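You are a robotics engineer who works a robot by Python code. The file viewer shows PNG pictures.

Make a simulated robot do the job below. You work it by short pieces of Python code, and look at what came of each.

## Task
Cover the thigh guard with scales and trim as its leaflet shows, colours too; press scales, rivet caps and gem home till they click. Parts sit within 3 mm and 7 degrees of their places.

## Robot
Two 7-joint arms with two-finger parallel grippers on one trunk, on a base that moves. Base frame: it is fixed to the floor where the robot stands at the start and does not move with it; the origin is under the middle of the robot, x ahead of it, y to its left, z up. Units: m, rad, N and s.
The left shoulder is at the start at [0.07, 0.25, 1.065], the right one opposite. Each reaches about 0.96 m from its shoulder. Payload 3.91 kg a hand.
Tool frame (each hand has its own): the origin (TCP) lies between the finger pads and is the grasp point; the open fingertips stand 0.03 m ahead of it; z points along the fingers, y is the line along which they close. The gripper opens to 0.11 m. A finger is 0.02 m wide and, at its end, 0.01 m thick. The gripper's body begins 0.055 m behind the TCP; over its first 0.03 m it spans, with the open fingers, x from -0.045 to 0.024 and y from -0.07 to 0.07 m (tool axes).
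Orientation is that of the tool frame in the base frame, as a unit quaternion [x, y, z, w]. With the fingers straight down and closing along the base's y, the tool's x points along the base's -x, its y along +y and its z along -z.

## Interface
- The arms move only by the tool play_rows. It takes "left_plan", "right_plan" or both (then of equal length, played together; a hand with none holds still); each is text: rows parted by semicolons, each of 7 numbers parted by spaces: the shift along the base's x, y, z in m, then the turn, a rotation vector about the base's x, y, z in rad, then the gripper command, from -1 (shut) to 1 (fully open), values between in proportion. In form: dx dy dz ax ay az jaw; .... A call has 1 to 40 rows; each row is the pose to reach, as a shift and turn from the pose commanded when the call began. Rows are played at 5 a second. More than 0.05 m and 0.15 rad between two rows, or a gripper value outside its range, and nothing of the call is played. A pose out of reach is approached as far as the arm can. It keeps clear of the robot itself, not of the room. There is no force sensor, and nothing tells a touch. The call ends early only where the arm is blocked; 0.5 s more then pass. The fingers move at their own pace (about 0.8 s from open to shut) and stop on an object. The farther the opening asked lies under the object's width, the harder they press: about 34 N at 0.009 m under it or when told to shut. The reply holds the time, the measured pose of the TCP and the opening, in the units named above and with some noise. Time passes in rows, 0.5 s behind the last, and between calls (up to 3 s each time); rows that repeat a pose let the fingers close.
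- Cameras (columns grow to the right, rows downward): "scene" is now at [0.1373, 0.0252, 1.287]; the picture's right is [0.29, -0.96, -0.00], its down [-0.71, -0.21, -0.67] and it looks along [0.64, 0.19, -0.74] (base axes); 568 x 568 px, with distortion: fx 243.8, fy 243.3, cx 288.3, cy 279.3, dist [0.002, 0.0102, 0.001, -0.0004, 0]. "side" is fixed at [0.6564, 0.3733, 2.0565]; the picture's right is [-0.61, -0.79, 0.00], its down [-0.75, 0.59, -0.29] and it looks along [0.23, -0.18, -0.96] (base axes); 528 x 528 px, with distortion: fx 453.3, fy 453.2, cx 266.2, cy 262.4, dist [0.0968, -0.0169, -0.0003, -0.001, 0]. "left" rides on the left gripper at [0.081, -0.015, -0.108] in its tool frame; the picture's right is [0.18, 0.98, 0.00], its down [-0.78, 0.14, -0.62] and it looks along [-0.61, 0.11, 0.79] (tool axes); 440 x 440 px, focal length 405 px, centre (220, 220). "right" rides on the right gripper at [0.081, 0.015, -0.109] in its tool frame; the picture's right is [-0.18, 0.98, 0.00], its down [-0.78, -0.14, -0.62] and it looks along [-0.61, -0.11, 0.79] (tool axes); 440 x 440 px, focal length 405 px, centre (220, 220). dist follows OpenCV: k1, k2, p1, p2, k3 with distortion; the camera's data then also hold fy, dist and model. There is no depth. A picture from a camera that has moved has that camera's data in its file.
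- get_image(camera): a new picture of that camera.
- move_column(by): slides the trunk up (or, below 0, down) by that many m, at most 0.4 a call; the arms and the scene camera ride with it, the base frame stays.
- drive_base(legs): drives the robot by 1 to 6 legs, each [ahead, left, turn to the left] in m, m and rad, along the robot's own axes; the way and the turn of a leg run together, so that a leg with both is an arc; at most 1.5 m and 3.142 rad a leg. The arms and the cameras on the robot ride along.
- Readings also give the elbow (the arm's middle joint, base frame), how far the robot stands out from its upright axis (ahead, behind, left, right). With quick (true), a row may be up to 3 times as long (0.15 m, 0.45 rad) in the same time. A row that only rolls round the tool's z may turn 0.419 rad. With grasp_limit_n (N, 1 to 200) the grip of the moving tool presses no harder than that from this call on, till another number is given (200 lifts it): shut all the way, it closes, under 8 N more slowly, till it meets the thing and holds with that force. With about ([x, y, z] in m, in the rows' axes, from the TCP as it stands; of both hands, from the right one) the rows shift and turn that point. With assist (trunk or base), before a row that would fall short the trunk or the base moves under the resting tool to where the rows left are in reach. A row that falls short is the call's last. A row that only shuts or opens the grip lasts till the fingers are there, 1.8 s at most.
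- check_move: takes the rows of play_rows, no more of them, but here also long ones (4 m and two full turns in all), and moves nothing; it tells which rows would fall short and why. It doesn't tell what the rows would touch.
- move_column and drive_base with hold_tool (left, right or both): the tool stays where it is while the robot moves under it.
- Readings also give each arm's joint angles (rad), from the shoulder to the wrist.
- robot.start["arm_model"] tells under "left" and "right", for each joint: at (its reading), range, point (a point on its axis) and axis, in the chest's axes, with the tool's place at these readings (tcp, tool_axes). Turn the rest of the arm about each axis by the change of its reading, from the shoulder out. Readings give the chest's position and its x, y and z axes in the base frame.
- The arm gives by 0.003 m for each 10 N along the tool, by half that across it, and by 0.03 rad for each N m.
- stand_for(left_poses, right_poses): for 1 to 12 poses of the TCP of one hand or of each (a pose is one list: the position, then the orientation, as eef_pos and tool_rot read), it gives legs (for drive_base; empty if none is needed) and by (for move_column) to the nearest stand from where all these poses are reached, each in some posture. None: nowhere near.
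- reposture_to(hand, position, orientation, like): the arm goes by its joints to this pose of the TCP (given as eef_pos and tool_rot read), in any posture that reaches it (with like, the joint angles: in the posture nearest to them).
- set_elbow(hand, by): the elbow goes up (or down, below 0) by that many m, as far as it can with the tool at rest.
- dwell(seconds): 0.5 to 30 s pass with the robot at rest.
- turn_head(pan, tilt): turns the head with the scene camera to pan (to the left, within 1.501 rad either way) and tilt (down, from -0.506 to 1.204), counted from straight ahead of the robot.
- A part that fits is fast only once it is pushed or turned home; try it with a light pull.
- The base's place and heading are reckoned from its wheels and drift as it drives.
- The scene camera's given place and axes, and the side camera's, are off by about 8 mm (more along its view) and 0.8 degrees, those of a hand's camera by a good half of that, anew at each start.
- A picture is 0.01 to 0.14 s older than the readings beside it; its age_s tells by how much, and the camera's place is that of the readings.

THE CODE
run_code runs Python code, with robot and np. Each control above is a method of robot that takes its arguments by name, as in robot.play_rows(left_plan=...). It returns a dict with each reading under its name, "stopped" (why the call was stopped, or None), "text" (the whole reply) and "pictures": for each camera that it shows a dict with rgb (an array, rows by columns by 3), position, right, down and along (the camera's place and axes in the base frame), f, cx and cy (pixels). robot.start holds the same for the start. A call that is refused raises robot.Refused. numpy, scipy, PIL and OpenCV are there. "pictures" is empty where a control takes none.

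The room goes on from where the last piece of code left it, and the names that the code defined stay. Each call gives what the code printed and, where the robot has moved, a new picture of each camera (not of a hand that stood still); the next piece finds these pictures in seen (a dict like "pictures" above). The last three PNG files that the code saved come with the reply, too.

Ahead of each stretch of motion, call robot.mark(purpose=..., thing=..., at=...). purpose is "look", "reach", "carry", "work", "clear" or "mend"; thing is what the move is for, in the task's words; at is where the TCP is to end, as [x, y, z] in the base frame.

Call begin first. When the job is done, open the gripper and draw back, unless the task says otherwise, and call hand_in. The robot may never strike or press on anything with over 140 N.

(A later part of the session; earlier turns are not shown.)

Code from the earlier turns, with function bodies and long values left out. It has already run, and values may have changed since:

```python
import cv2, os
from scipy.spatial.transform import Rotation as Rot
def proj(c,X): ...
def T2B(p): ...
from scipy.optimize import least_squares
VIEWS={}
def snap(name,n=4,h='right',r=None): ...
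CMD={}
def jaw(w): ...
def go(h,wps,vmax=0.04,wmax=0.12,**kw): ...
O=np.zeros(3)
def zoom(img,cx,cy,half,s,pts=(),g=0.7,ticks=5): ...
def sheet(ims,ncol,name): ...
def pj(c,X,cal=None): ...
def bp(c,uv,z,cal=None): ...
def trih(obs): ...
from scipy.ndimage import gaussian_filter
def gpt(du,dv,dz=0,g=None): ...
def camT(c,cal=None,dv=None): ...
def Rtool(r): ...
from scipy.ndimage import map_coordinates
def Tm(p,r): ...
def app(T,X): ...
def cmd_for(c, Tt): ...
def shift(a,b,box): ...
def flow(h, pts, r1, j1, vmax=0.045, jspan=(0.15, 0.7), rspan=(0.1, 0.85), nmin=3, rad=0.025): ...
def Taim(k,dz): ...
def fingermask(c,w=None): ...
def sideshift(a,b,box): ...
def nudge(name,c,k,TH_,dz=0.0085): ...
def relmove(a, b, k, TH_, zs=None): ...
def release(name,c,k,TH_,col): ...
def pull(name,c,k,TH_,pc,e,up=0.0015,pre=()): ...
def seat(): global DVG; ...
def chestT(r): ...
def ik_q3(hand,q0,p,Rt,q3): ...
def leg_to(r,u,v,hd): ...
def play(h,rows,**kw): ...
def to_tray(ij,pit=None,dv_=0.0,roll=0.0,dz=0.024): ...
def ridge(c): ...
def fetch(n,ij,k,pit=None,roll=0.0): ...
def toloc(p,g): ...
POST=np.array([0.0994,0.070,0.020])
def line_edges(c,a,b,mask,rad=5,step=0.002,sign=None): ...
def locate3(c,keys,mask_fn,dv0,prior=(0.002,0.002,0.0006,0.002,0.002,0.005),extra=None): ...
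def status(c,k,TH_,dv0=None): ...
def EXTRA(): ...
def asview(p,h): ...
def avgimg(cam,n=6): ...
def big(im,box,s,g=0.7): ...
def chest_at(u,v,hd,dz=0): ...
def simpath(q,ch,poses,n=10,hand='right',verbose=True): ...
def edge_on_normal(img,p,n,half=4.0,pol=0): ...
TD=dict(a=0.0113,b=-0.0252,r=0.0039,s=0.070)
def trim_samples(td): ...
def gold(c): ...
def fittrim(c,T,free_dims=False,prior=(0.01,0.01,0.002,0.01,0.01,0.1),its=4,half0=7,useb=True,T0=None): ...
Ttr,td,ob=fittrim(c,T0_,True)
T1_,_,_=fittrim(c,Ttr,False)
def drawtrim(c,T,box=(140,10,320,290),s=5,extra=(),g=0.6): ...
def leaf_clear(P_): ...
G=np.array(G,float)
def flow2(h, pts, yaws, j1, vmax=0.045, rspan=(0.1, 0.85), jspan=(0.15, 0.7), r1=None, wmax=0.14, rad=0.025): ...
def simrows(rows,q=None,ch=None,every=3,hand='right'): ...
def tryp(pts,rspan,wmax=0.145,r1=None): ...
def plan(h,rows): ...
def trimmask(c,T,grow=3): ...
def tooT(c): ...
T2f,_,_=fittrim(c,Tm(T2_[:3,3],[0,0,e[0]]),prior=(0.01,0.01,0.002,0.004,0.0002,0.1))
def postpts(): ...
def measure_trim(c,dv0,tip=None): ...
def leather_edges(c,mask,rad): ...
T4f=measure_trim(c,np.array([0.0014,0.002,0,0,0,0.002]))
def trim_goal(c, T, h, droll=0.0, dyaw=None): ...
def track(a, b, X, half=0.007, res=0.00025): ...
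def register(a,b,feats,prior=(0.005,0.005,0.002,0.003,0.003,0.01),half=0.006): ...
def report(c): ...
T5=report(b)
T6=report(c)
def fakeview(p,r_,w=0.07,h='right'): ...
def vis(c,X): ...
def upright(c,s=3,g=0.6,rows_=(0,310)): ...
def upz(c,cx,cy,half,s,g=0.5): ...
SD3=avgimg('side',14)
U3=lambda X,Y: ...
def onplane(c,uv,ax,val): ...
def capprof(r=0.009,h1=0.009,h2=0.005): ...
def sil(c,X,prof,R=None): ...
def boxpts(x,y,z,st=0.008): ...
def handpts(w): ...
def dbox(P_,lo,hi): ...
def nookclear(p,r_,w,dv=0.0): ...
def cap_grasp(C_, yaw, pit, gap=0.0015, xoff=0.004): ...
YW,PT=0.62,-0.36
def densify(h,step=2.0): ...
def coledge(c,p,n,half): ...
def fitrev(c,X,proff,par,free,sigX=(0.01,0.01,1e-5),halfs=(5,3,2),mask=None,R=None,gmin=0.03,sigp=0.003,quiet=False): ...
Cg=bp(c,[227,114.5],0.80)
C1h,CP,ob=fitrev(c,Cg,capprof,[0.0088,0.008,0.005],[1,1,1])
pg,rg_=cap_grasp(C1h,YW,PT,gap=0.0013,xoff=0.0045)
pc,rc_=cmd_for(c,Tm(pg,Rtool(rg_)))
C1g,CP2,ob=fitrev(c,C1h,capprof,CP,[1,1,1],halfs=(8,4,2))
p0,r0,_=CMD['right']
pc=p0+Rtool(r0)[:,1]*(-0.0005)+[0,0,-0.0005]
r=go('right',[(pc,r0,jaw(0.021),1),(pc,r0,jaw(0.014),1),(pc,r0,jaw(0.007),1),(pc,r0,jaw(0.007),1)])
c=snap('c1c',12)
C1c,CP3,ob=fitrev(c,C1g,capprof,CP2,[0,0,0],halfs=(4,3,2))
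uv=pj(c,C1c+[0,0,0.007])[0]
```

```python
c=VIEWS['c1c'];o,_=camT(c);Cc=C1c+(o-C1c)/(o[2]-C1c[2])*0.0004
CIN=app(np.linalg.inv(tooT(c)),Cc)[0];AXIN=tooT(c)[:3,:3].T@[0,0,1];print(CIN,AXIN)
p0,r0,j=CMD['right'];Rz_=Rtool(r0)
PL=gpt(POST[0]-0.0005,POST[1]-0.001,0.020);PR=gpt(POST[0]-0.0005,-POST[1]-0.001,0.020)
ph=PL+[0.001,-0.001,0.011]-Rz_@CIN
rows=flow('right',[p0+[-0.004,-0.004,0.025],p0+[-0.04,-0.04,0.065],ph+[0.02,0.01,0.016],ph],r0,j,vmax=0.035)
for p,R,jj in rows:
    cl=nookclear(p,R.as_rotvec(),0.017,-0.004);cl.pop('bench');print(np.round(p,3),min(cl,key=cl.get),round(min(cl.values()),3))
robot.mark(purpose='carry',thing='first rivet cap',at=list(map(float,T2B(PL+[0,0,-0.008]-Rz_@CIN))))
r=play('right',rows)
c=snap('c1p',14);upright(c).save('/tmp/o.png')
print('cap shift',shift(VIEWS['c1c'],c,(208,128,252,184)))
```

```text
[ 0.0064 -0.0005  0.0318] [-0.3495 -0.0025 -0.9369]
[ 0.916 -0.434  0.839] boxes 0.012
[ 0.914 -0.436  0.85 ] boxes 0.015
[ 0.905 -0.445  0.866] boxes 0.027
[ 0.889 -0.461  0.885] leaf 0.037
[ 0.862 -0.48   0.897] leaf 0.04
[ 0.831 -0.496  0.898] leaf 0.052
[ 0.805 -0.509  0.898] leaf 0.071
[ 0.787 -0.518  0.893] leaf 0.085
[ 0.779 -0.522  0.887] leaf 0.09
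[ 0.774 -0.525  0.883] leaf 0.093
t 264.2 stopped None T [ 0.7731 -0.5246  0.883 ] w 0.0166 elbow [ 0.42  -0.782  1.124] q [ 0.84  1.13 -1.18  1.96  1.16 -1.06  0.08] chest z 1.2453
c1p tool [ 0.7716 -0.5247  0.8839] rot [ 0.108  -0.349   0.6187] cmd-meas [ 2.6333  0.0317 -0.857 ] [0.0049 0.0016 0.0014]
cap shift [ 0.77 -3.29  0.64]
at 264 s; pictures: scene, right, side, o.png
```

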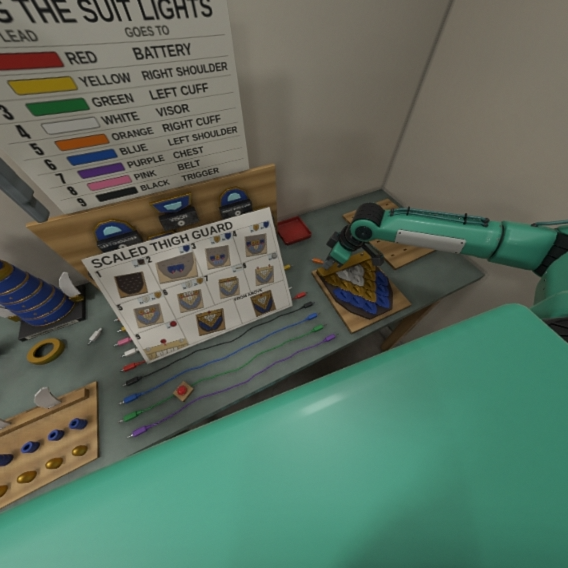

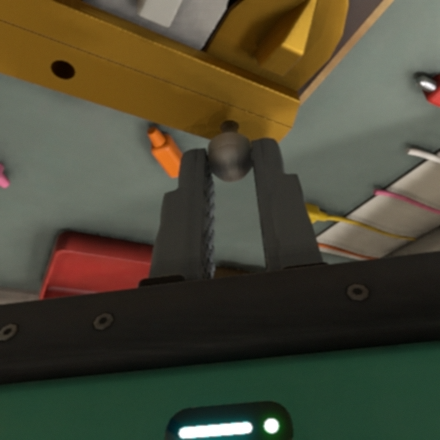

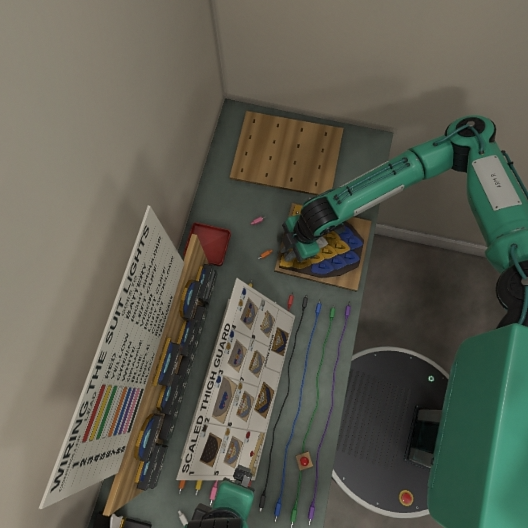

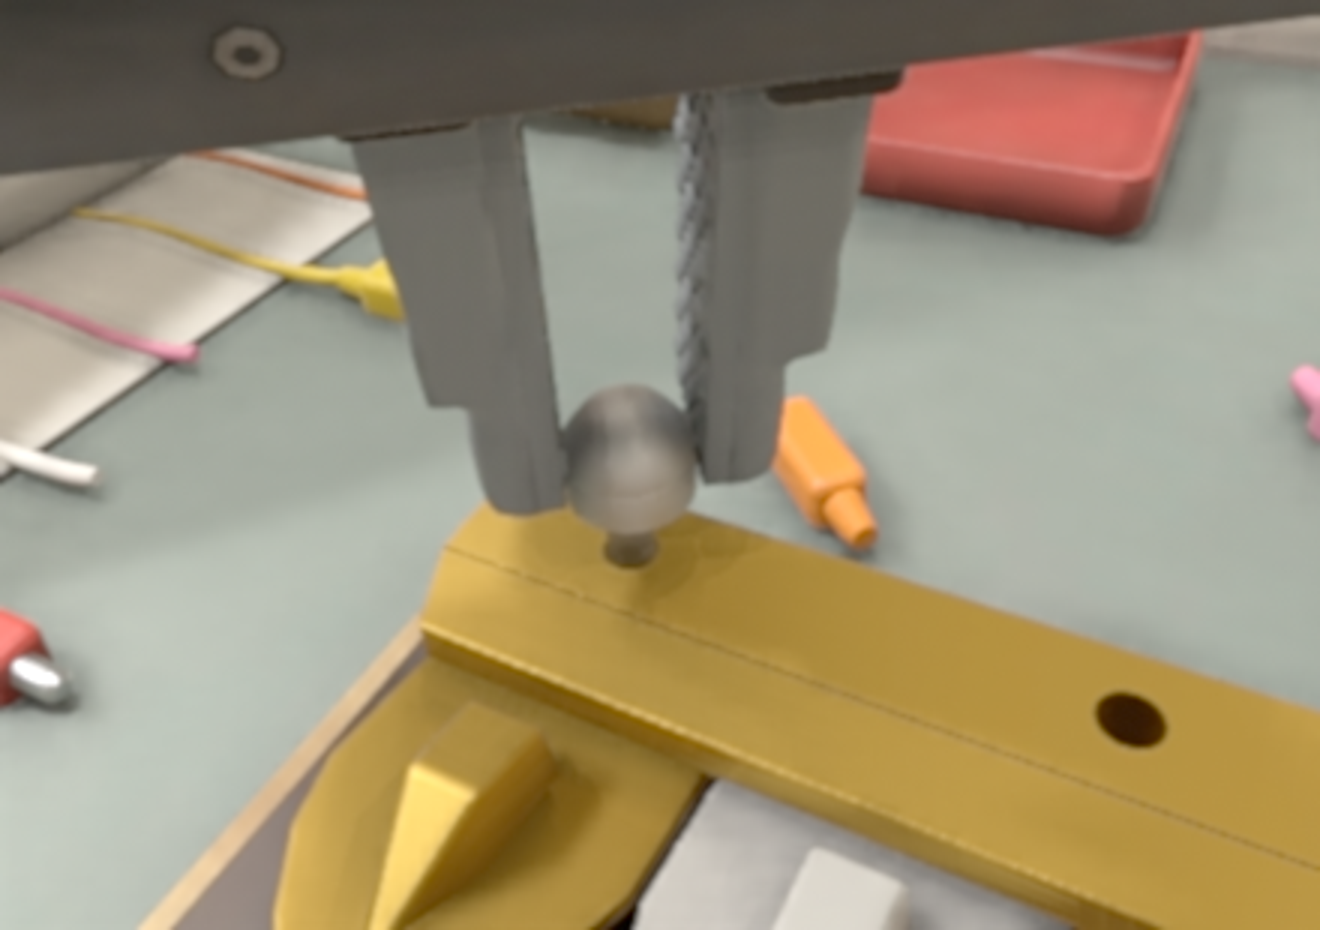

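```python
TRG=Tm(gpt(POST[0],0,0.012),[0,0,G[3]])
_fm=fingermask
def withmask(c,extra):
    m=_fm(c).astype(np.uint8)
    for h in extra:cv2.fillConvexPoly(m,np.round(h).astype(np.int32),1)
    return cv2.dilate(m,np.ones((3,3),np.uint8))>0
def cap_now(c,par=None):
    T=tooT(c);X=app(T,CIN)[0];o,_=camT(c)
    X2,_,ob=fitrev(c,X,capprof,CP2 if par is None else par,[0,0,0],halfs=(3,2,2),gmin=0.05)
    print('cap moved in hand',np.round((app(np.linalg.inv(T),X2)[0]-CIN)*1000,2));return X2,ob
def trim_here(c,T0,hide,zs=0.0008):
    global fingermask
    m=withmask(c,hide);fingermask=lambda c,w=None:m
    try:T,_,ob=fittrim(c,T0,prior=(0.005,0.005,zs,0.003,0.003,0.02),useb=False,half0=8)
    finally:fingermask=_fm
    return T,ob
c=VIEWS['c1p']
Xc,obc=cap_now(c)
Tq,obt=trim_here(c,TRG,[sil(c,Xc,capprof(*CP2))])
hole=app(Tq,[0,0.07,0])[0];print('cap base minus hole (mm)',np.round((Xc-hole)*1000,2))
uv=pj(c,Xc)[0]
pp=np.array([hole+[0.0036*np.cos(t),0.0036*np.sin(t),z] for t in np.linspace(0,2*np.pi,12,endpoint=False) for z in(0,)])
sheet([zoom(c['rgbf'],uv[0],uv[1],40,9,pts=np.vstack([obc,obt]),g=0.7),zoom(c['rgbf'],uv[0],uv[1],40,9,pts=pj(c,pp),g=0.7)],2,'/tmp/z.png')
drawtrim(c,Tq,box=(0,0,330,200),s=4).save('/tmp/o.png')
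```

```text
rev [ 0.776  -0.5223  0.8519] par [9.19 6.04 8.54] n 40 mad 0.17
cap moved in hand [ 0.27  0.08 -0.1 ]
trim [ 0.7789 -0.5881  0.8344] rot [-0.0215  0.0167 -0.0002] rms 0.42 {np.str_('h1'): 14, np.str_('h0'): 20, np.str_('a'): 42, np.str_('h-1'): 0, np.str_('b'): 0} 
cap base minus hole (mm) [-4.48 -4.15 17.49]
at 264 s; pictures: z.png, o.png
```

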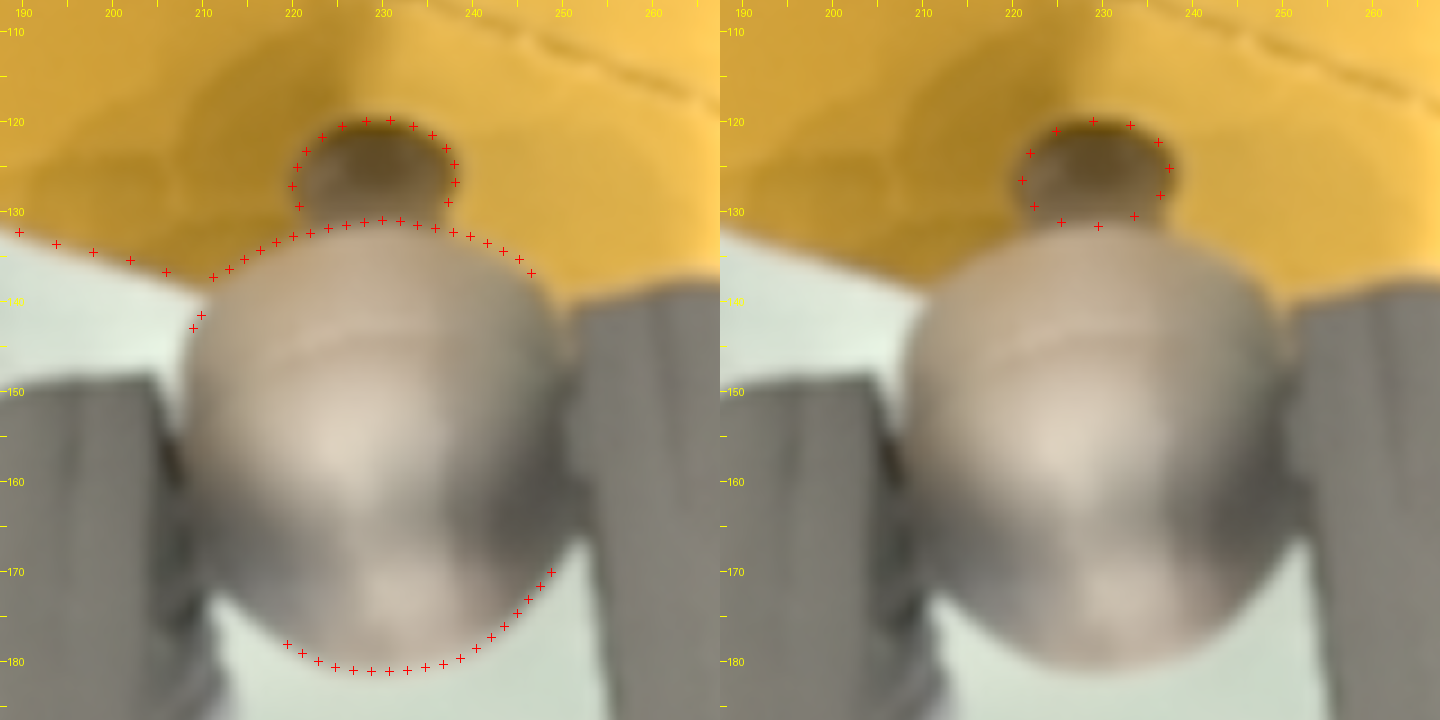

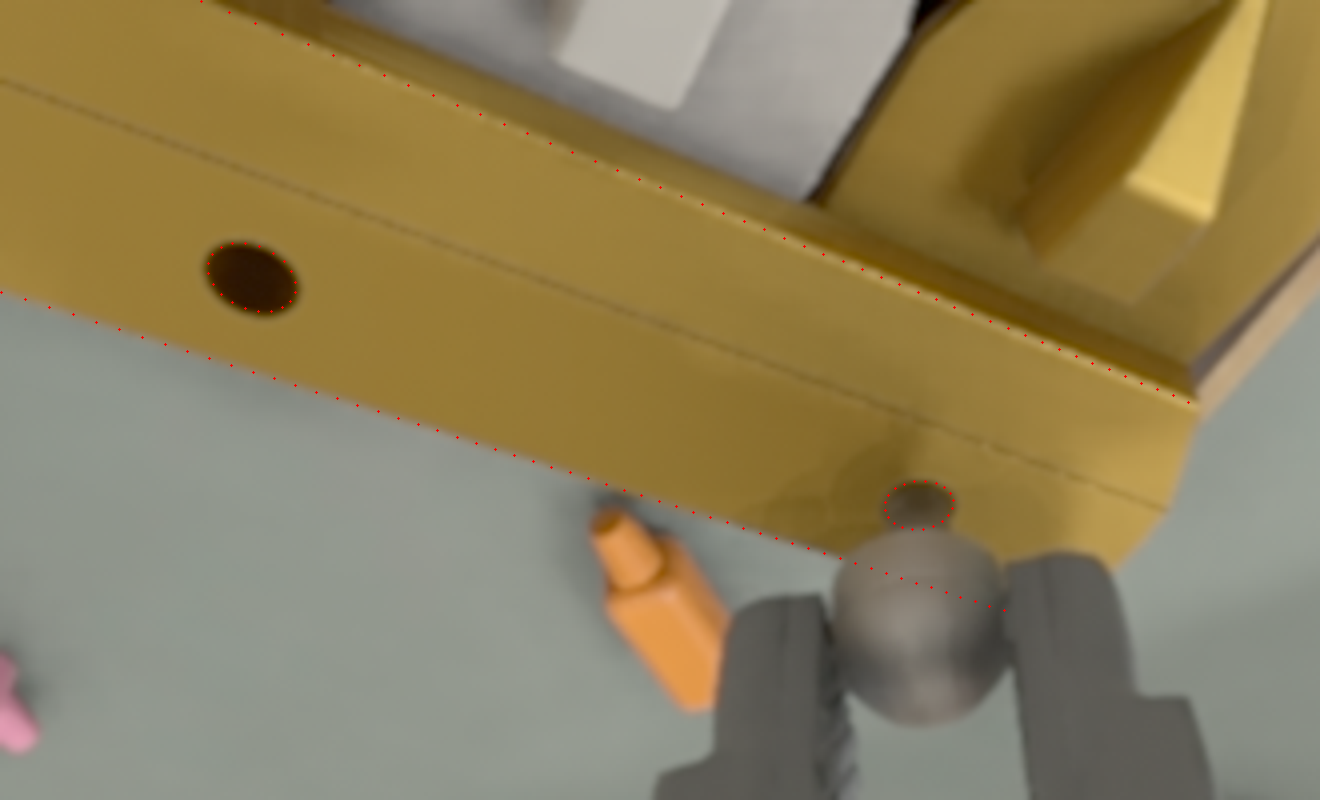

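```python
for k,T0 in (('tr8',TRG),):
    c=dict(VIEWS[k]);c.pop('dv',None)
    hide=[sil(c,gpt(POST[0],s*0.07-0.002,0.013),[(0.0038,0),(0.0038,0.007)]) for s in(1,-1)]
    for zs in(0.005,):
        m=_fm(c);T,_,ob=fittrim(c,T0@Tm([0,-0.002,0],O),prior=(0.005,0.005,zs,0.003,0.003,0.02),useb=False,half0=8)
# post tips in tr8 give a second scale
c8=dict(VIEWS['tr8']);c8.pop('dv',None)
sheet([zoom(c8['rgbf'],236,60,14,24),zoom(c8['rgbf'],265,261,14,24)],2,'/tmp/z.png')
c=VIEWS['c1p']
for pr in[(0.005,0.005,0.005,0.0003,0.0003,0.02),(0.005,0.005,0.005,0.003,0.003,0.02),(0.005,0.005,0.005,0.02,0.02,0.02)]:
    m=withmask(c,[sil(c,Xc,capprof(*CP2))]);fingermask=lambda c,w=None:m
    T,td,ob=fittrim(c,TRG,prior=pr,useb=False,half0=8,free_dims=True);fingermask=_fm
    print(np.round((Xc-app(T,[0,0.07,0])[0])*1000,2))
print('tray corner base',bp(VIEWS['c1p'],U3(1125,235),0.8),bp(VIEWS['nk0'],U3(1120,895),0.8))
# bench points seen in several views
for nm,obs in dict(orangecable=[('nk0',U3(605,521)),('c1h',U3(357,567)),('c1g',[343.5,156])],yellowtip=[('nk0',U3(501,645)),('c1h',U3(515,922)),('c1g',[289,13.5])],leafcorner=[('nk0',U3(633,510)),('c1h',U3(338,522)),('c1g',[348.5,170.5])]).items():
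    print(nm,trih([(VIEWS[k],np.array(uv,float)) for k,uv in obs]))
```

```text
trim [ 0.7771 -0.5908  0.8348] rot [-0.0229  0.0004 -0.0023] rms 0.33 {np.str_('h1'): 15, np.str_('h0'): 20, np.str_('a'): 85, np.str_('h-1'): 16, np.str_('b'): 0} 
trim [ 0.7791 -0.5881  0.8346] rot [-0.0219  0.     -0.    ] rms 0.30 {np.str_('h1'): 14, np.str_('h0'): 20, np.str_('a'): 42, np.str_('h-1'): 0, np.str_('b'): 0} {'a': 0.01083, 'b': -0.0273, 'r': 0.00397, 's': 0.07}
[-4.65 -4.19 17.36]
trim [ 0.7791 -0.5881  0.8346] rot [-0.022   0.0004 -0.0001] rms 0.30 {np.str_('h1'): 14, np.str_('h0'): 20, np.str_('a'): 42, np.str_('h-1'): 0, np.str_('b'): 0} {'a': 0.01083, 'b': -0.02726, 'r': 0.00397, 's': 0.07}
[-4.65 -4.19 17.36]
trim [ 0.7789 -0.5881  0.8348] rot [-0.0248  0.0105 -0.0032] rms 0.30 {np.str_('h1'): 14, np.str_('h0'): 20, np.str_('a'): 42, np.str_('h-1'): 0, np.str_('b'): 0} {'a': 0.01092, 'b': -0.025, 'r': 0.00398, 's': 0.07}
[-4.64 -4.18 17.35]
tray corner base [ 0.9614 -0.5641  0.8   ] [ 0.9571 -0.561   0.8   ]
orangecable (array([ 0.8968, -0.3906,  0.8111]), [array([-0.3,  0.7]), array([ 0.5, -0.7]), array([-0.7, -1. ])])
yellowtip (array([ 0.8584, -0.4432,  0.8092]), [array([-0.8,  0.9]), array([ 1.5, -1.9]), array([-1.6, -1.2])])
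leafcorner (array([ 0.9082, -0.3761,  0.8056]), [array([-0.2,  0.6]), array([ 0.6, -0.6]), array([-0.7, -0.7])])
at 264 s; pictures: z.png
```

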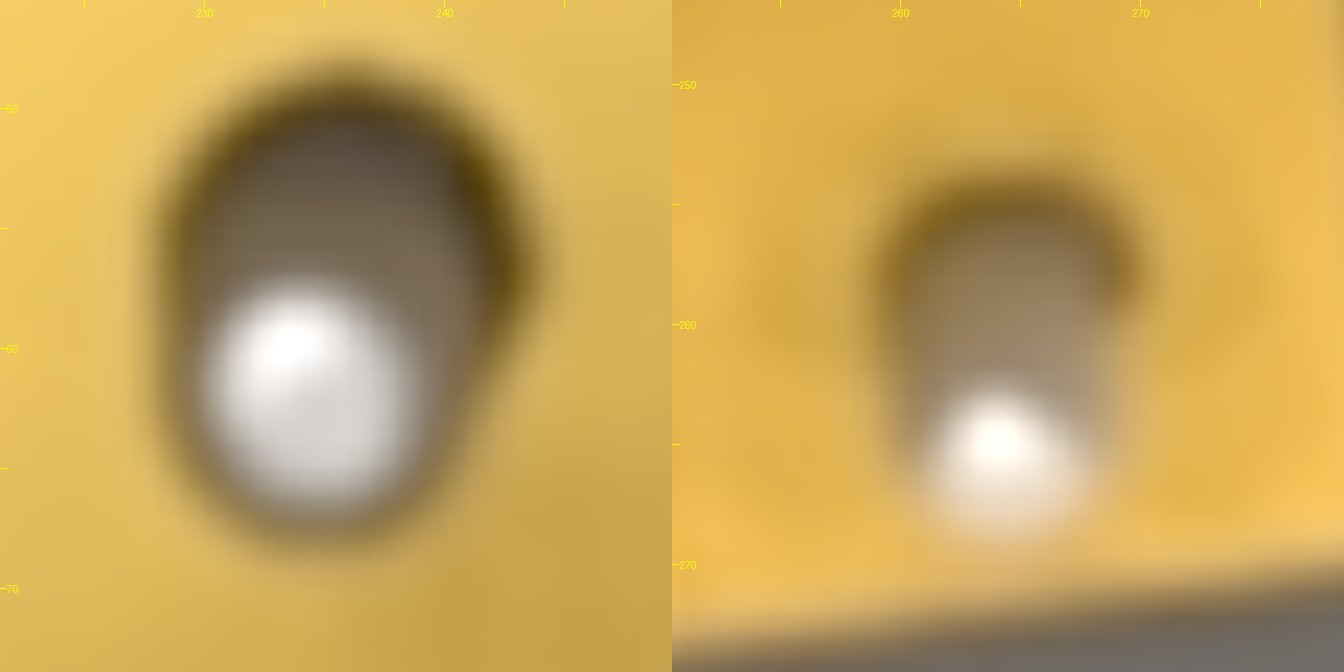

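```python
def thick(c,T,top,bot):
    Ti=np.linalg.inv(T);Xt=app(Ti,bp(c,top,app(T,[0.011,0.096,0])[0][2]))[0]
    s=least_squares(lambda t:pj(c,app(T,Xt+[0,0,-t[0]]))[0]-bot,[0.012],x_scale=1e-3);return np.round(Xt,4),round(s.x[0]*1000,2),np.round(s.fun,2)
def facewidth(c,T):
    # end face: sub-pixel top and bottom edges
    out=[]
    for x in np.linspace(-0.006,0.007,6):
        zs=np.linspace(0.004,-0.018,111);uv=pj(c,app(T,np.array([[x,0.0962,z] for z in zs])))
        f=c['rgbf'];g=map_coordinates(f[...,0]-f[...,2],[uv[:,1],uv[:,0]],order=3);L=map_coordinates(f.mean(2),[uv[:,1],uv[:,0]],order=3)
        d=np.abs(np.gradient(gaussian_filter(L,2)));d2=np.abs(np.gradient(gaussian_filter(g,2)))
        i=d[:45].argmax();k=55+d[55:].argmax();k2=55+d2[55:].argmax();out.append([zs[i],zs[k],zs[k2]])
    return np.round(np.array(out).T*1000,1)
print(thick(VIEWS['tr1'],T1_,[261,36],[256.8,27.3]));print(thick(VIEWS['tr4'],T4f,[263.7,28.2],[259.5,19.3]))
print(facewidth(VIEWS['tr2'],T2f));print(facewidth(VIEWS['tr5'],T5));print(facewidth(VIEWS['tr6'],T6))
```

```text
(array([ 0.0115,  0.0964, -0.    ]), np.float64(12.65), array([ 1.61, -0.46]))
(array([0.0114, 0.0964, 0.    ]), np.float64(13.73), array([ 0.79, -0.29]))
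[[  0.    0.4   0.2   0.4   0.    0.2]
 [-12.8 -12.4 -13.  -12.6 -12.6 -12.8]
 [-12.8 -12.4 -12.  -12.6 -12.4 -12.8]]
[[ -1.   -1.   -1.   -1.   -1.2  -1. ]
 [-15.2 -15.2 -15.2 -15.4 -15.2 -15.2]
 [-15.  -15.  -15.2 -15.4 -15.4 -15.4]]
[[ -0.4  -0.6  -0.6  -0.6  -0.6  -0.8]
 [-15.  -14.8 -15.  -15.2 -14.8 -15. ]
 [-15.  -14.6 -15.  -15.  -14.8 -14.8]]
at 264 s; pictures: none, as the robot has not moved
```

```python
TD.update(a=0.011,b=-0.025,r=0.004)
# B: parallax of bench edge and cables between tr0 and tr1/tr2, in the trim's frame
def trimframe(k,T0):
    c=dict(VIEWS[k]);c.pop('dv',None)
    T,td,_=fittrim(c,Tm(T0[:3,3],[0,0,Rot.from_matrix(T0[:3,:3]).as_euler('ZYX')[0]]),prior=(0.01,0.01,0.005,0.002,0.0005,0.1),free_dims=True);return c,T
c0,Ta=trimframe('tr0',Ttr);c1_,Tb=trimframe('tr1',T1_)
def lateral(c,T,y,z,x0,hw,kind):
    xs=np.linspace(x0-hw,x0+hw,161);uv=pj(c,app(T,np.array([[x,y,z] for x in xs])))
    if uv.min()<1 or uv.max()>438 or _fm(c)[uv[:,1].astype(int),uv[:,0].astype(int)].any():return np.nan
    f=np.array([map_coordinates(c['rgbf'][...,k],[uv[:,1],uv[:,0]],order=1) for k in range(3)])
    if kind=='edge':
        g=np.sqrt((np.gradient(gaussian_filter(f,(0,2)),axis=1)**2).sum(0));w=np.clip(g-0.6*g.max(),0,None)
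    else:
        g=(f[2]-f[1])/(f.mean(0)+5);g=g-np.median(g);w=np.clip(g-0.4*g.max(),0,None)
    return (xs*w).sum()/w.sum()
for nm,x0,kind in(('purple',0.028,'c'),('blue',-0.048,'c'),('benchedge',0.069,'edge')):
    for z in(-0.010,-0.012,-0.014,-0.016):
        d=np.array([lateral(c0,Ta,y,z,x0,0.008,kind)-lateral(c1_,Tb,y,z,x0,0.008,kind) for y in np.arange(0.0,0.092,0.002)])
        print(nm,z,'n',np.isfinite(d).sum(),'diff mm %.3f'%(np.nanmedian(d)*1000))
# cap width with linear edges
for k,X in(('c1h',C1h),('c1g',C1g)):
    c=VIEWS[k];o,_=camT(c);d=(X-o)*[1,1,0];d/=np.linalg.norm(d);l=np.array([-d[1],d[0],0])
    for z in(0.001,0.003,0.005):
        s=np.linspace(-0.013,0.013,261);uv=pj(c,X+[0,0,z]+s[:,None]*l)
        f=np.array([map_coordinates(c['rgbf'][...,k2],[uv[:,1],uv[:,0]],order=3) for k2 in range(3)]);ch=np.array([f.mean(0),2*(f[0]-f[1])])
        g=np.sqrt((np.gradient(gaussian_filter(ch,(0,2)),axis=1)**2).sum(0));a_=25+g[25:55].argmax();b_=205+g[205:235].argmax()
        print(k,z,round(s[a_]*1000,2),round(s[b_]*1000,2),'dia',round((s[b_]-s[a_])*1000,2),'g',round(g[a_],2),round(g[b_],2))
```

```text
trim [ 0.6108 -0.1837  0.8119] rot [ 3.1352 -0.     -0.0076] rms 0.15 {np.str_('h1'): 20, np.str_('h0'): 20, np.str_('a'): 82, np.str_('h-1'): 20, np.str_('b'): 84} {'a': 0.01126, 'b': -0.025, 'r': 0.00377, 's': 0.07}
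trim [ 0.6111 -0.1847  0.8138] rot [ 3.1359 -0.     -0.0008] rms 0.16 {np.str_('h1'): 20, np.str_('h0'): 20, np.str_('a'): 49, np.str_('h-1'): 0, np.str_('b'): 49} {'a': 0.01115, 'b': -0.0248, 'r': 0.0039, 's': 0.07}
purple -0.01 n 13 diff mm 0.251
purple -0.012 n 14 diff mm 0.170
purple -0.014 n 14 diff mm 0.069
purple -0.016 n 15 diff mm -0.024
blue -0.01 n 18 diff mm -0.461
blue -0.012 n 18 diff mm -0.171
blue -0.014 n 18 diff mm 0.023
blue -0.016 n 19 diff mm 0.135
benchedge -0.01 n 24 diff mm 0.783
benchedge -0.012 n 27 diff mm 0.635
benchedge -0.014 n 31 diff mm 0.456
benchedge -0.016 n 33 diff mm 0.225
c1h 0.001 -8.9 9.3 dia 18.2 g 1.82 1.46
c1h 0.003 -9.0 9.4 dia 18.4 g 2.15 1.19
c1h 0.005 -8.9 9.2 dia 18.1 g 2.19 1.4
c1g 0.001 -9.1 9.2 dia 18.3 g 2.7 3.14
c1g 0.003 -9.0 9.2 dia 18.2 g 2.4 2.99
c1g 0.005 -8.9 9.1 dia 18.0 g 1.81 2.81
at 264 s; pictures: none, as the robot has not moved
```

```python
SD4=avgimg('side',24);SC4=avgimg('scene',24)
hole=app(Tq,[0,0.07,0])[0]
for nm,cc,ref in(('side',SD4,SD3),):
    uv=np.ravel(proj(cc,T2B(hole)));print(uv)
    sheet([zoom(cc['rgbf'],uv[0],uv[1],16,22,g=0.7),zoom(ref['rgbf'],uv[0],uv[1],16,22,g=0.7)],2,'/tmp/z.png')
uv=np.ravel(proj(SC4,T2B(hole)));print(uv)
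zoom(SC4['rgbf'],uv[0],uv[1],20,22,g=0.7).save('/tmp/z2.png')
```

```text
[284.8645 256.1882]
[324.3749 268.6922]
at 264 s; pictures: z.png, z2.png
```

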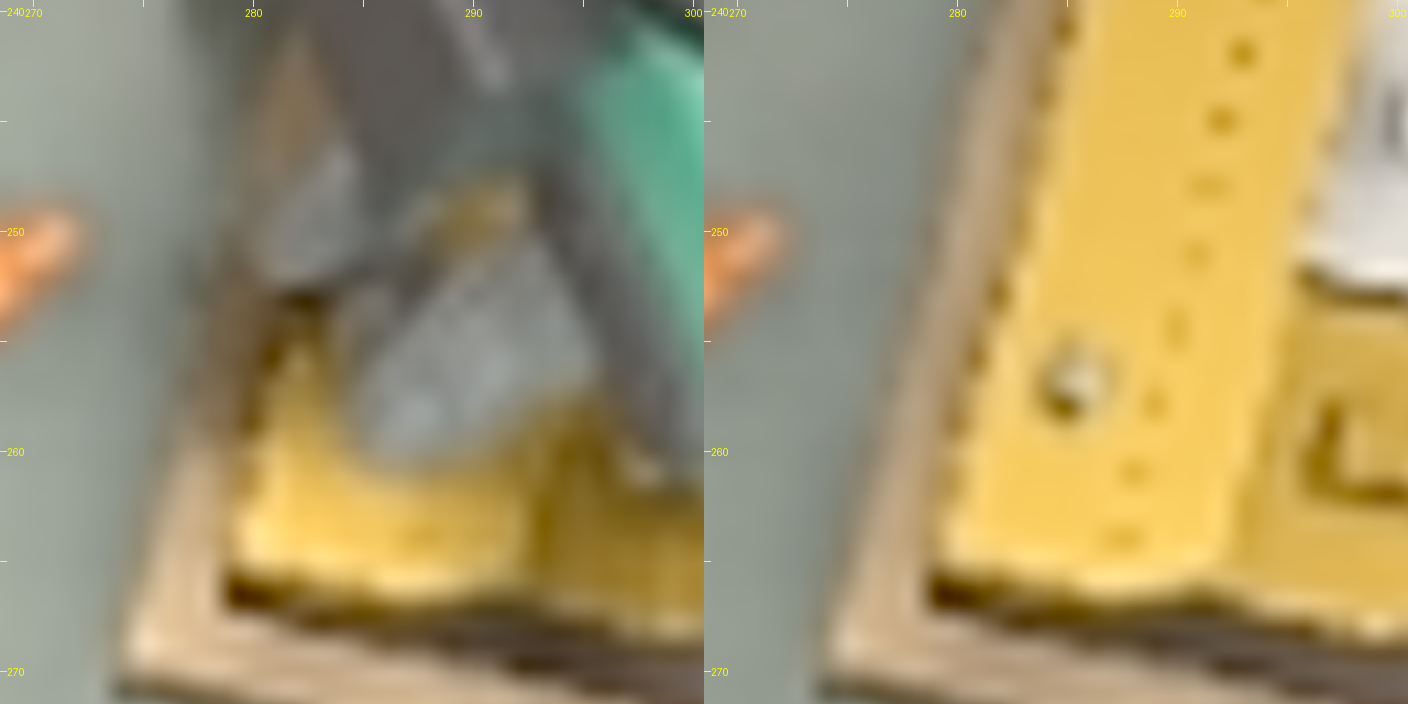

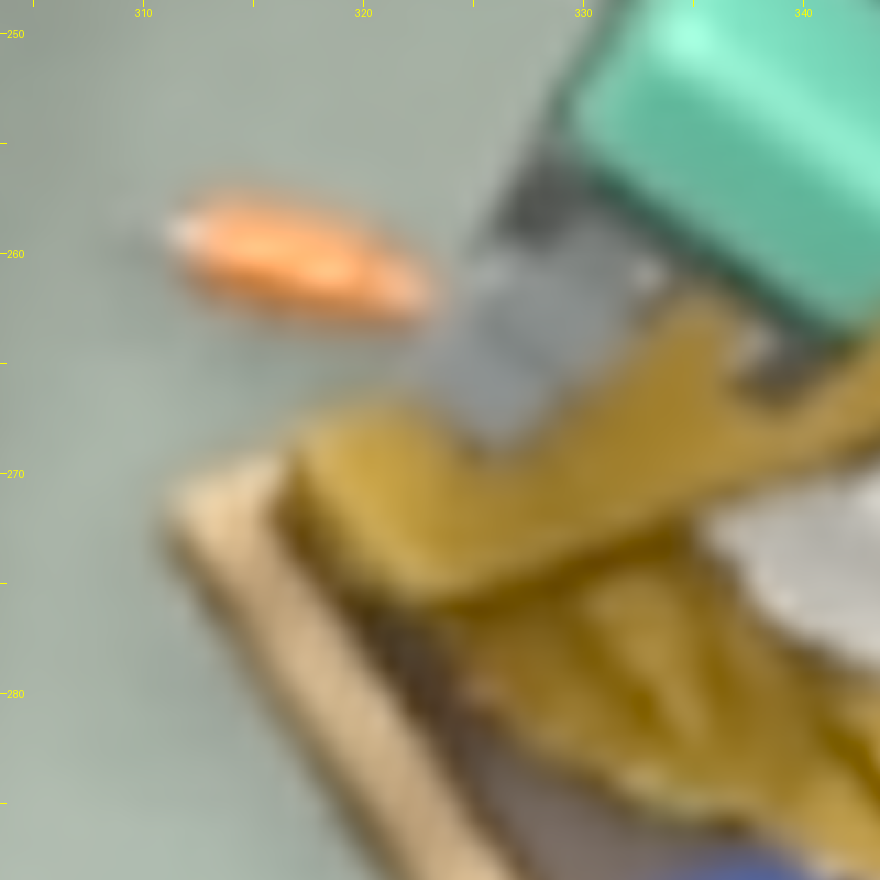

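```python
c=VIEWS['c1p'];Tt=tooT(c)
sp_=lambda X:np.array([np.ravel(proj(SD4,T2B(x))) for x in np.atleast_2d(X)])
# offset of the side camera's model from trim features
mid=app(Tq,[0,0,0])[0];cor=app(Tq,[0.011,0.096,0])[0]
print('pred hole',sp_(hole),'tip',sp_(hole+[0,0,0.008]),'mid',sp_(mid),'corner',sp_(cor))
R_=SD3['rgbf'];dark=np.clip(np.median(R_[228:240,287:295,0])-R_[228:240,286:296,0]-15,0,None);yy,xx=np.mgrid[228:240,286:296];mh=np.array([(xx*dark).sum(),(yy*dark).sum()])/dark.sum();print('mid hole seen',mh)
ch=R_[252:262,281:289,0]-R_[252:262,281:289,2];w=np.clip(np.median(ch)-ch-10,0,None);yy,xx=np.mgrid[252:262,281:289];ph_=np.array([(xx*w).sum(),(yy*w).sum()])/w.sum();print('post seen',ph_)
offs=ph_-sp_(hole+[0,0,0.0035])[0];print('offset',offs,mh-sp_(mid)[0])
def hullpts(P_):return densify(cv2.convexHull((sp_(P_)+offs).astype(np.float32))[:,0],0.8)[0]
th=np.linspace(0,2*np.pi,24,endpoint=False)
capP=np.array([[r*np.cos(t),r*np.sin(t),z] for r,z in capprof(0.009,0.006,0.008) for t in th])
fing=[app(Tt,np.array([[x,s*y,z] for x in(-0.01,0.01) for y in(0.0085,0.0185) for z in(0.0297,0.005)])) for s in(1,-1)]
ims=[]
chm=np.repeat((SD4['rgbf'][...,0]-SD4['rgbf'][...,2])[...,None]/(SD4['rgbf'].mean(2)[...,None]+5),3,2)*100+30
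for sh_ in([0,0,0],[0.00465,0.0042,0]):
    pts=np.vstack([hullpts(Xc+sh_+capP)]+[hullpts(f+sh_) for f in fing])
    ims+=[zoom(SD4['rgbf'],286,255,12,26,pts=pts,g=0.7),zoom(chm,286,255,12,26,pts=pts,g=1)]
sheet(ims,2,'/tmp/z.png')
```

```text
pred hole [[284.8645 256.1882]] tip [[284.9766 255.3222]] mid [[290.5431 233.6736]] corner [[278.9133 263.8274]]
mid hole seen [288.3561 232.9941]
post seen [283.2127 255.3126]
offset [-1.7006 -0.498 ] [-2.1871 -0.6795]
at 264 s; pictures: z.png
```

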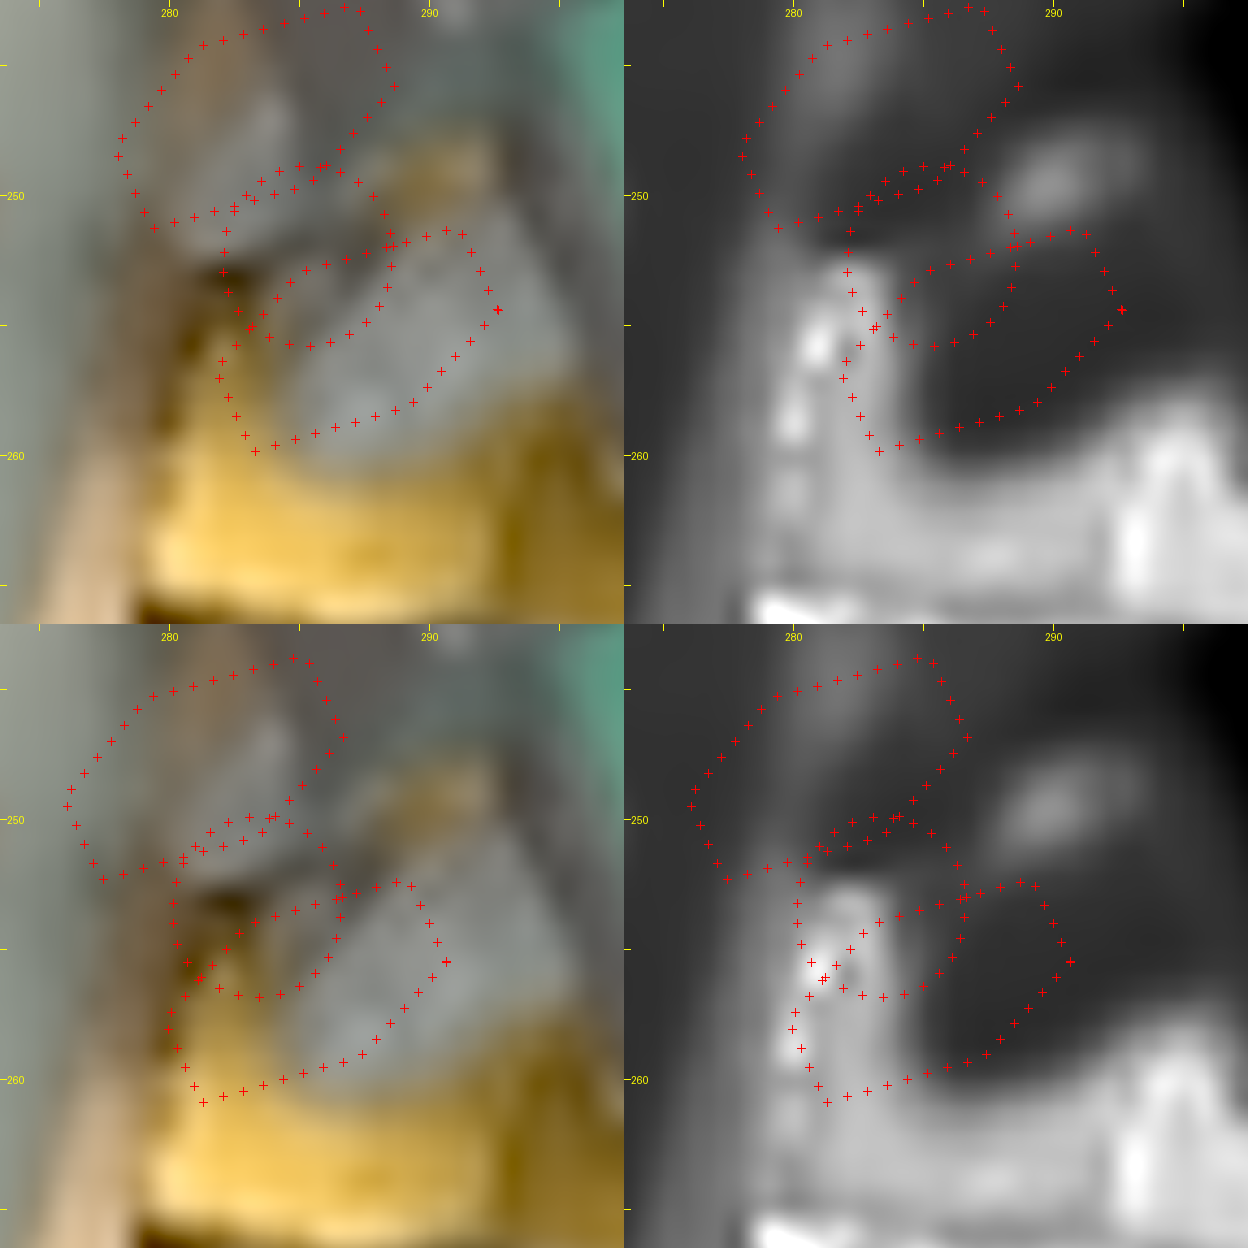

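```python
R_=SD3['rgbf'];chr_=R_[...,0]-R_[...,2]
def blob(cx,cy,rad=2.9):
    yy,xx=np.mgrid[0:528,0:528]
    for it in range(3):
        d=np.hypot(xx-cx,yy-cy);bg=np.percentile(chr_[(d>rad)&(d<rad+1)],60);w=np.clip(bg-chr_-5,0,None)*(d<=rad);cx,cy=(xx*w).sum()/w.sum(),(yy*w).sum()/w.sum()
    return np.array([cx,cy])
ph_=blob(285.3,257);mh=blob(290.8,234.7);offs=ph_-sp_(hole+[0,0,0.003])[0];print(ph_,mh,offs,mh-sp_(mid)[0])
ims=[]
for sh_ in([0,0,0],[0.00465,0.0042,0]):
    pts=np.vstack([hullpts(Xc+sh_+capP)]+[hullpts(f+sh_) for f in fing])
    ims+=[zoom(SD4['rgbf'],286,255,12,26,pts=pts,g=0.7),zoom(chm,286,255,12,26,pts=pts,g=1)]
sheet(ims,2,'/tmp/z.png')
```

```text
[285.2698 256.9246] [290.643  234.5504] [0.3635 1.0599] [0.0999 0.8767]
at 264 s; pictures: z.png
```

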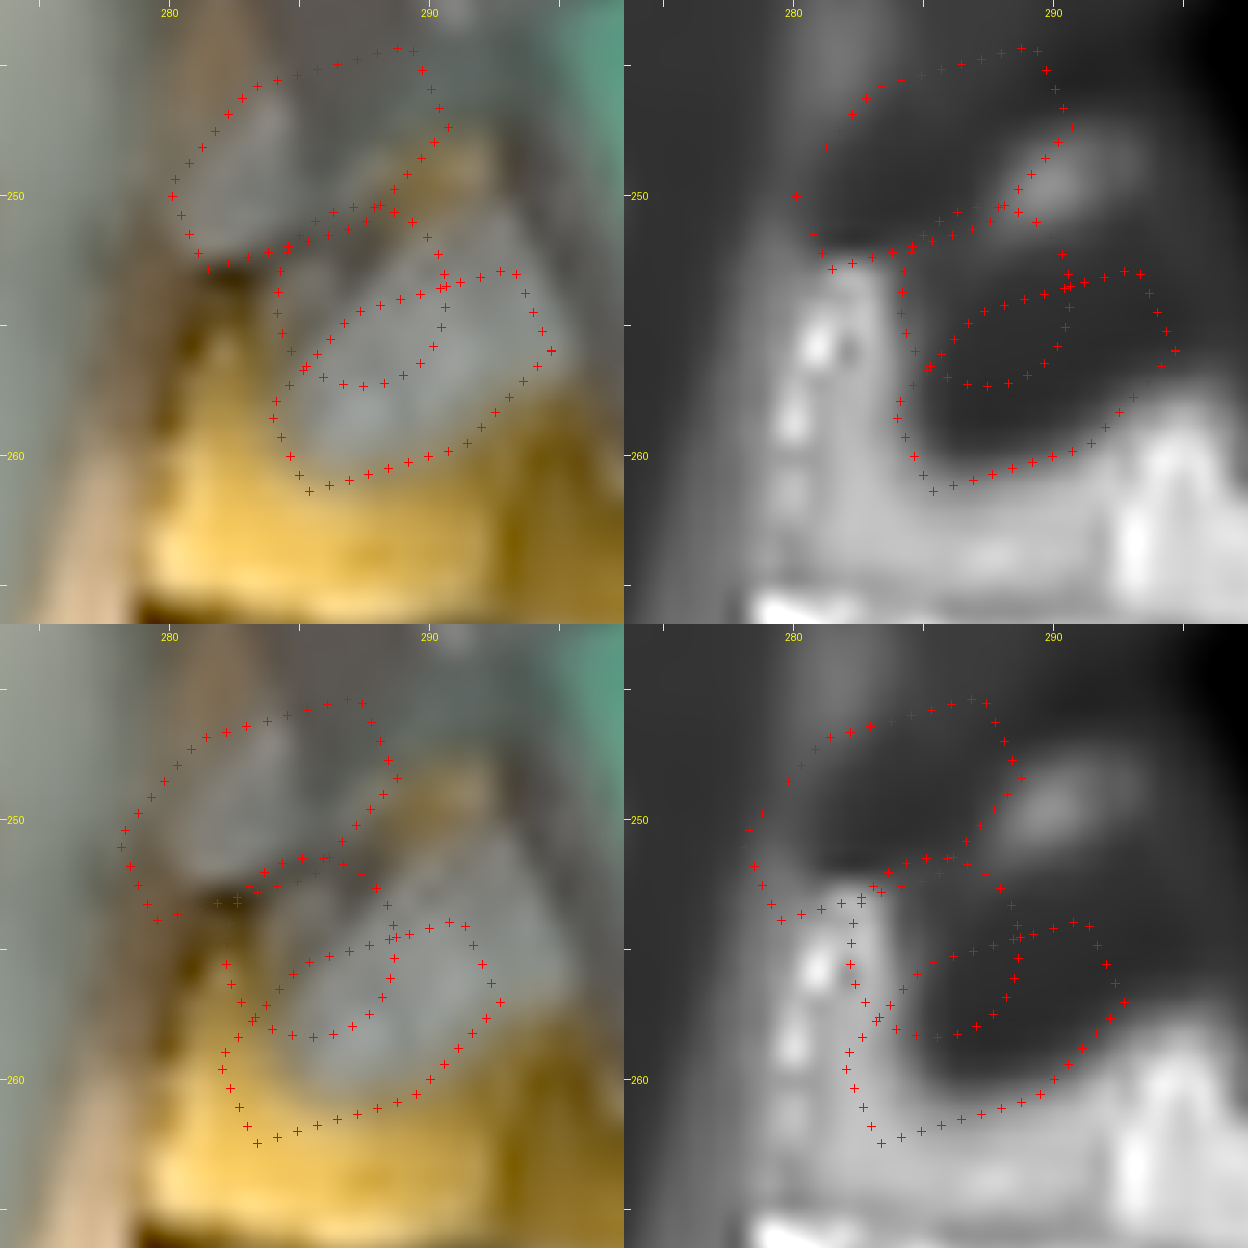

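```python
c=VIEWS['c1p'];o,_=camT(c);Xc2=Xc+(Xc-o)/(o[2]-Xc[2])*0.0007
CIN=app(np.linalg.inv(tooT(c)),Xc2)[0];print(CIN)
m=withmask(c,[sil(c,Xc,capprof(*CP2))]);fingermask=lambda c,w=None:m
Tq,_,_=fittrim(c,TRG,prior=(0.005,0.005,0.005,0.002,0.002,0.02),useb=False,half0=8);fingermask=_fm
hole=app(Tq,[0,0.07,0])[0];d=hole+[0,0,0.0105]-Xc2;print('move',np.round(d*1000,2))
p0,r0,j=CMD['right']
r=go('right',[(p0+d*[0.8,0.8,0.4],r0,j,1),(p0+d,r0,j,2)])
c=snap('c1q',12)
def cap_vs(c,Tprev,s=1):
    X=app(tooT(c),CIN)[0];m=withmask(c,[sil(c,X,capprof(*CP2))])
    global fingermask
    fingermask=lambda c,w=None:m
    try:T,_,_=fittrim(c,Tprev,prior=(0.005,0.005,0.002,0.002,0.002,0.004),useb=False,half0=8)
    finally:fingermask=_fm
    d=X-app(T,[0,s*0.07,0])[0];print('cap base minus hole',np.round(d*1000,2));return T,d
Tq2,d=cap_vs(c,Tq)
drawtrim(c,Tq2,box=(0,0,330,220),s=4).save('/tmp/o.png')
```

```text
[ 0.0062 -0.0005  0.0327]
trim [ 0.7791 -0.5881  0.8345] rot [-0.0217  0.0073  0.0006] rms 0.30 {np.str_('h1'): 14, np.str_('h0'): 20, np.str_('a'): 42, np.str_('h-1'): 0, np.str_('b'): 0} 
move [ 3.98  3.77 -6.22]
t 265.0 stopped None T [ 0.776  -0.5207  0.8775] w 0.0166 elbow [ 0.427 -0.779  1.122] q [ 0.84  1.11 -1.19  1.94  1.14 -1.06  0.08] chest z 1.2453
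c1q tool [ 0.7758 -0.5204  0.8755] rot [ 0.1098 -0.3482  0.618 ] cmd-meas [ 2.4355 -0.5382  1.3624] [0.0031 0.0008 0.0022]
trim [ 0.7788 -0.588   0.8327] rot [-0.021   0.0077  0.0005] rms 0.35 {np.str_('h1'): 1, np.str_('h0'): 20, np.str_('a'): 37, np.str_('h-1'): 0, np.str_('b'): 0} 
cap base minus hole [ 0.49  0.56 10.06]
at 265 s; pictures: scene, right, side, o.png
```

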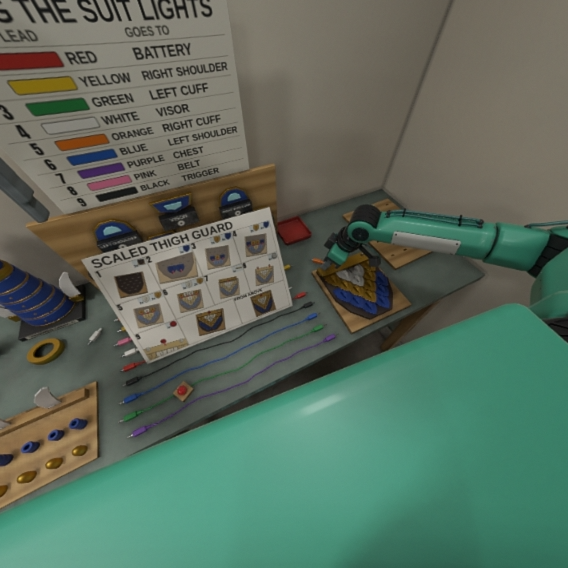

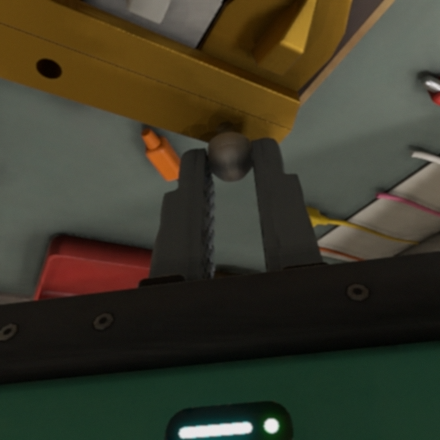

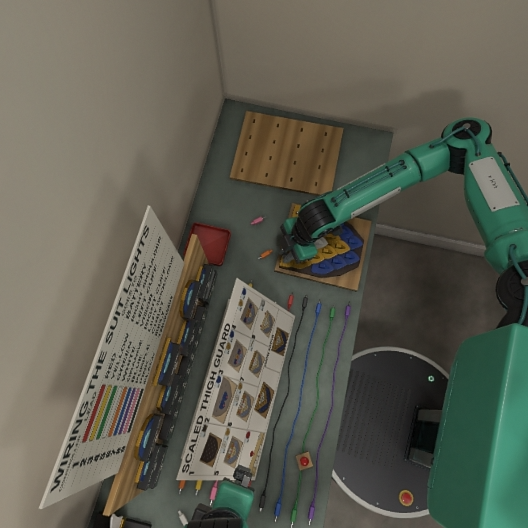

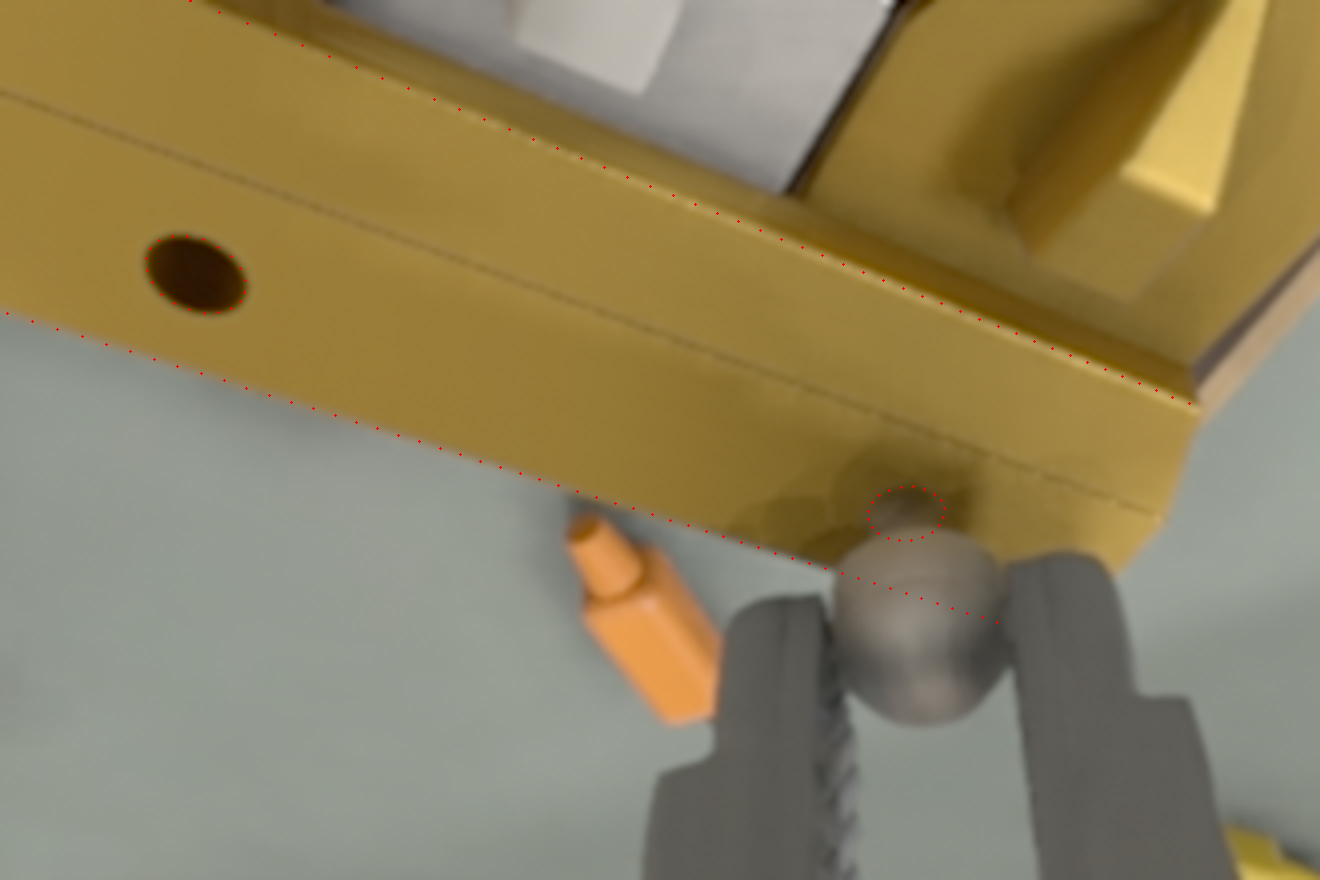

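```python
a=VIEWS['c1p'];b=VIEWS['c1q'];a['dv']=np.zeros(6);b['dv']=np.zeros(6)
fe=[((63,69.5),0.8345),((298,101),0.8345),((291,127),0.8345),((282,46),0.841),((302,53),0.841),((168,26),0.841),((141,15),0.841),((202,50),0.829),((152,133),0.806),((424,80),0.808),((380,194),0.806)]
register(a,b,fe,half=0.004)
def capd(c,H):
    X=app(tooT(c),CIN)[0];print('cap base minus hole',np.round((X-H)*1000,2));return X-H
d=capd(b,hole)
uv=pj(b,hole)[0];pp=np.array([hole+[0.004*np.cos(t),0.004*np.sin(t),0] for t in np.linspace(0,2*np.pi,12,endpoint=False)])
sheet([zoom(b['rgbf'],uv[0],uv[1]+10,30,11,pts=pj(b,pp),g=0.8),zoom(b['rgbf'],uv[0],uv[1]+10,30,11,g=0.8)],2,'/tmp/z.png')
```

```text
reg dv [-0.08 -0.27  1.97 -0.1  -0.96  1.19] n 11 cc [0.99 0.99 0.64 0.99 0.99 0.98 0.79 0.98 0.99 0.96 1.  ] res [ 0.3  0.2 -0.1 -0.1  3.1  1.2 -0.1 -0.1 -0.   0.   0.1 -0.  -0.8 -0.5  0.1  0.2 -0.  -0.   0.1  0.  -0.4 -0.2]
cap base minus hole [ 0.1   0.47 10.35]
at 265 s; pictures: z.png
```

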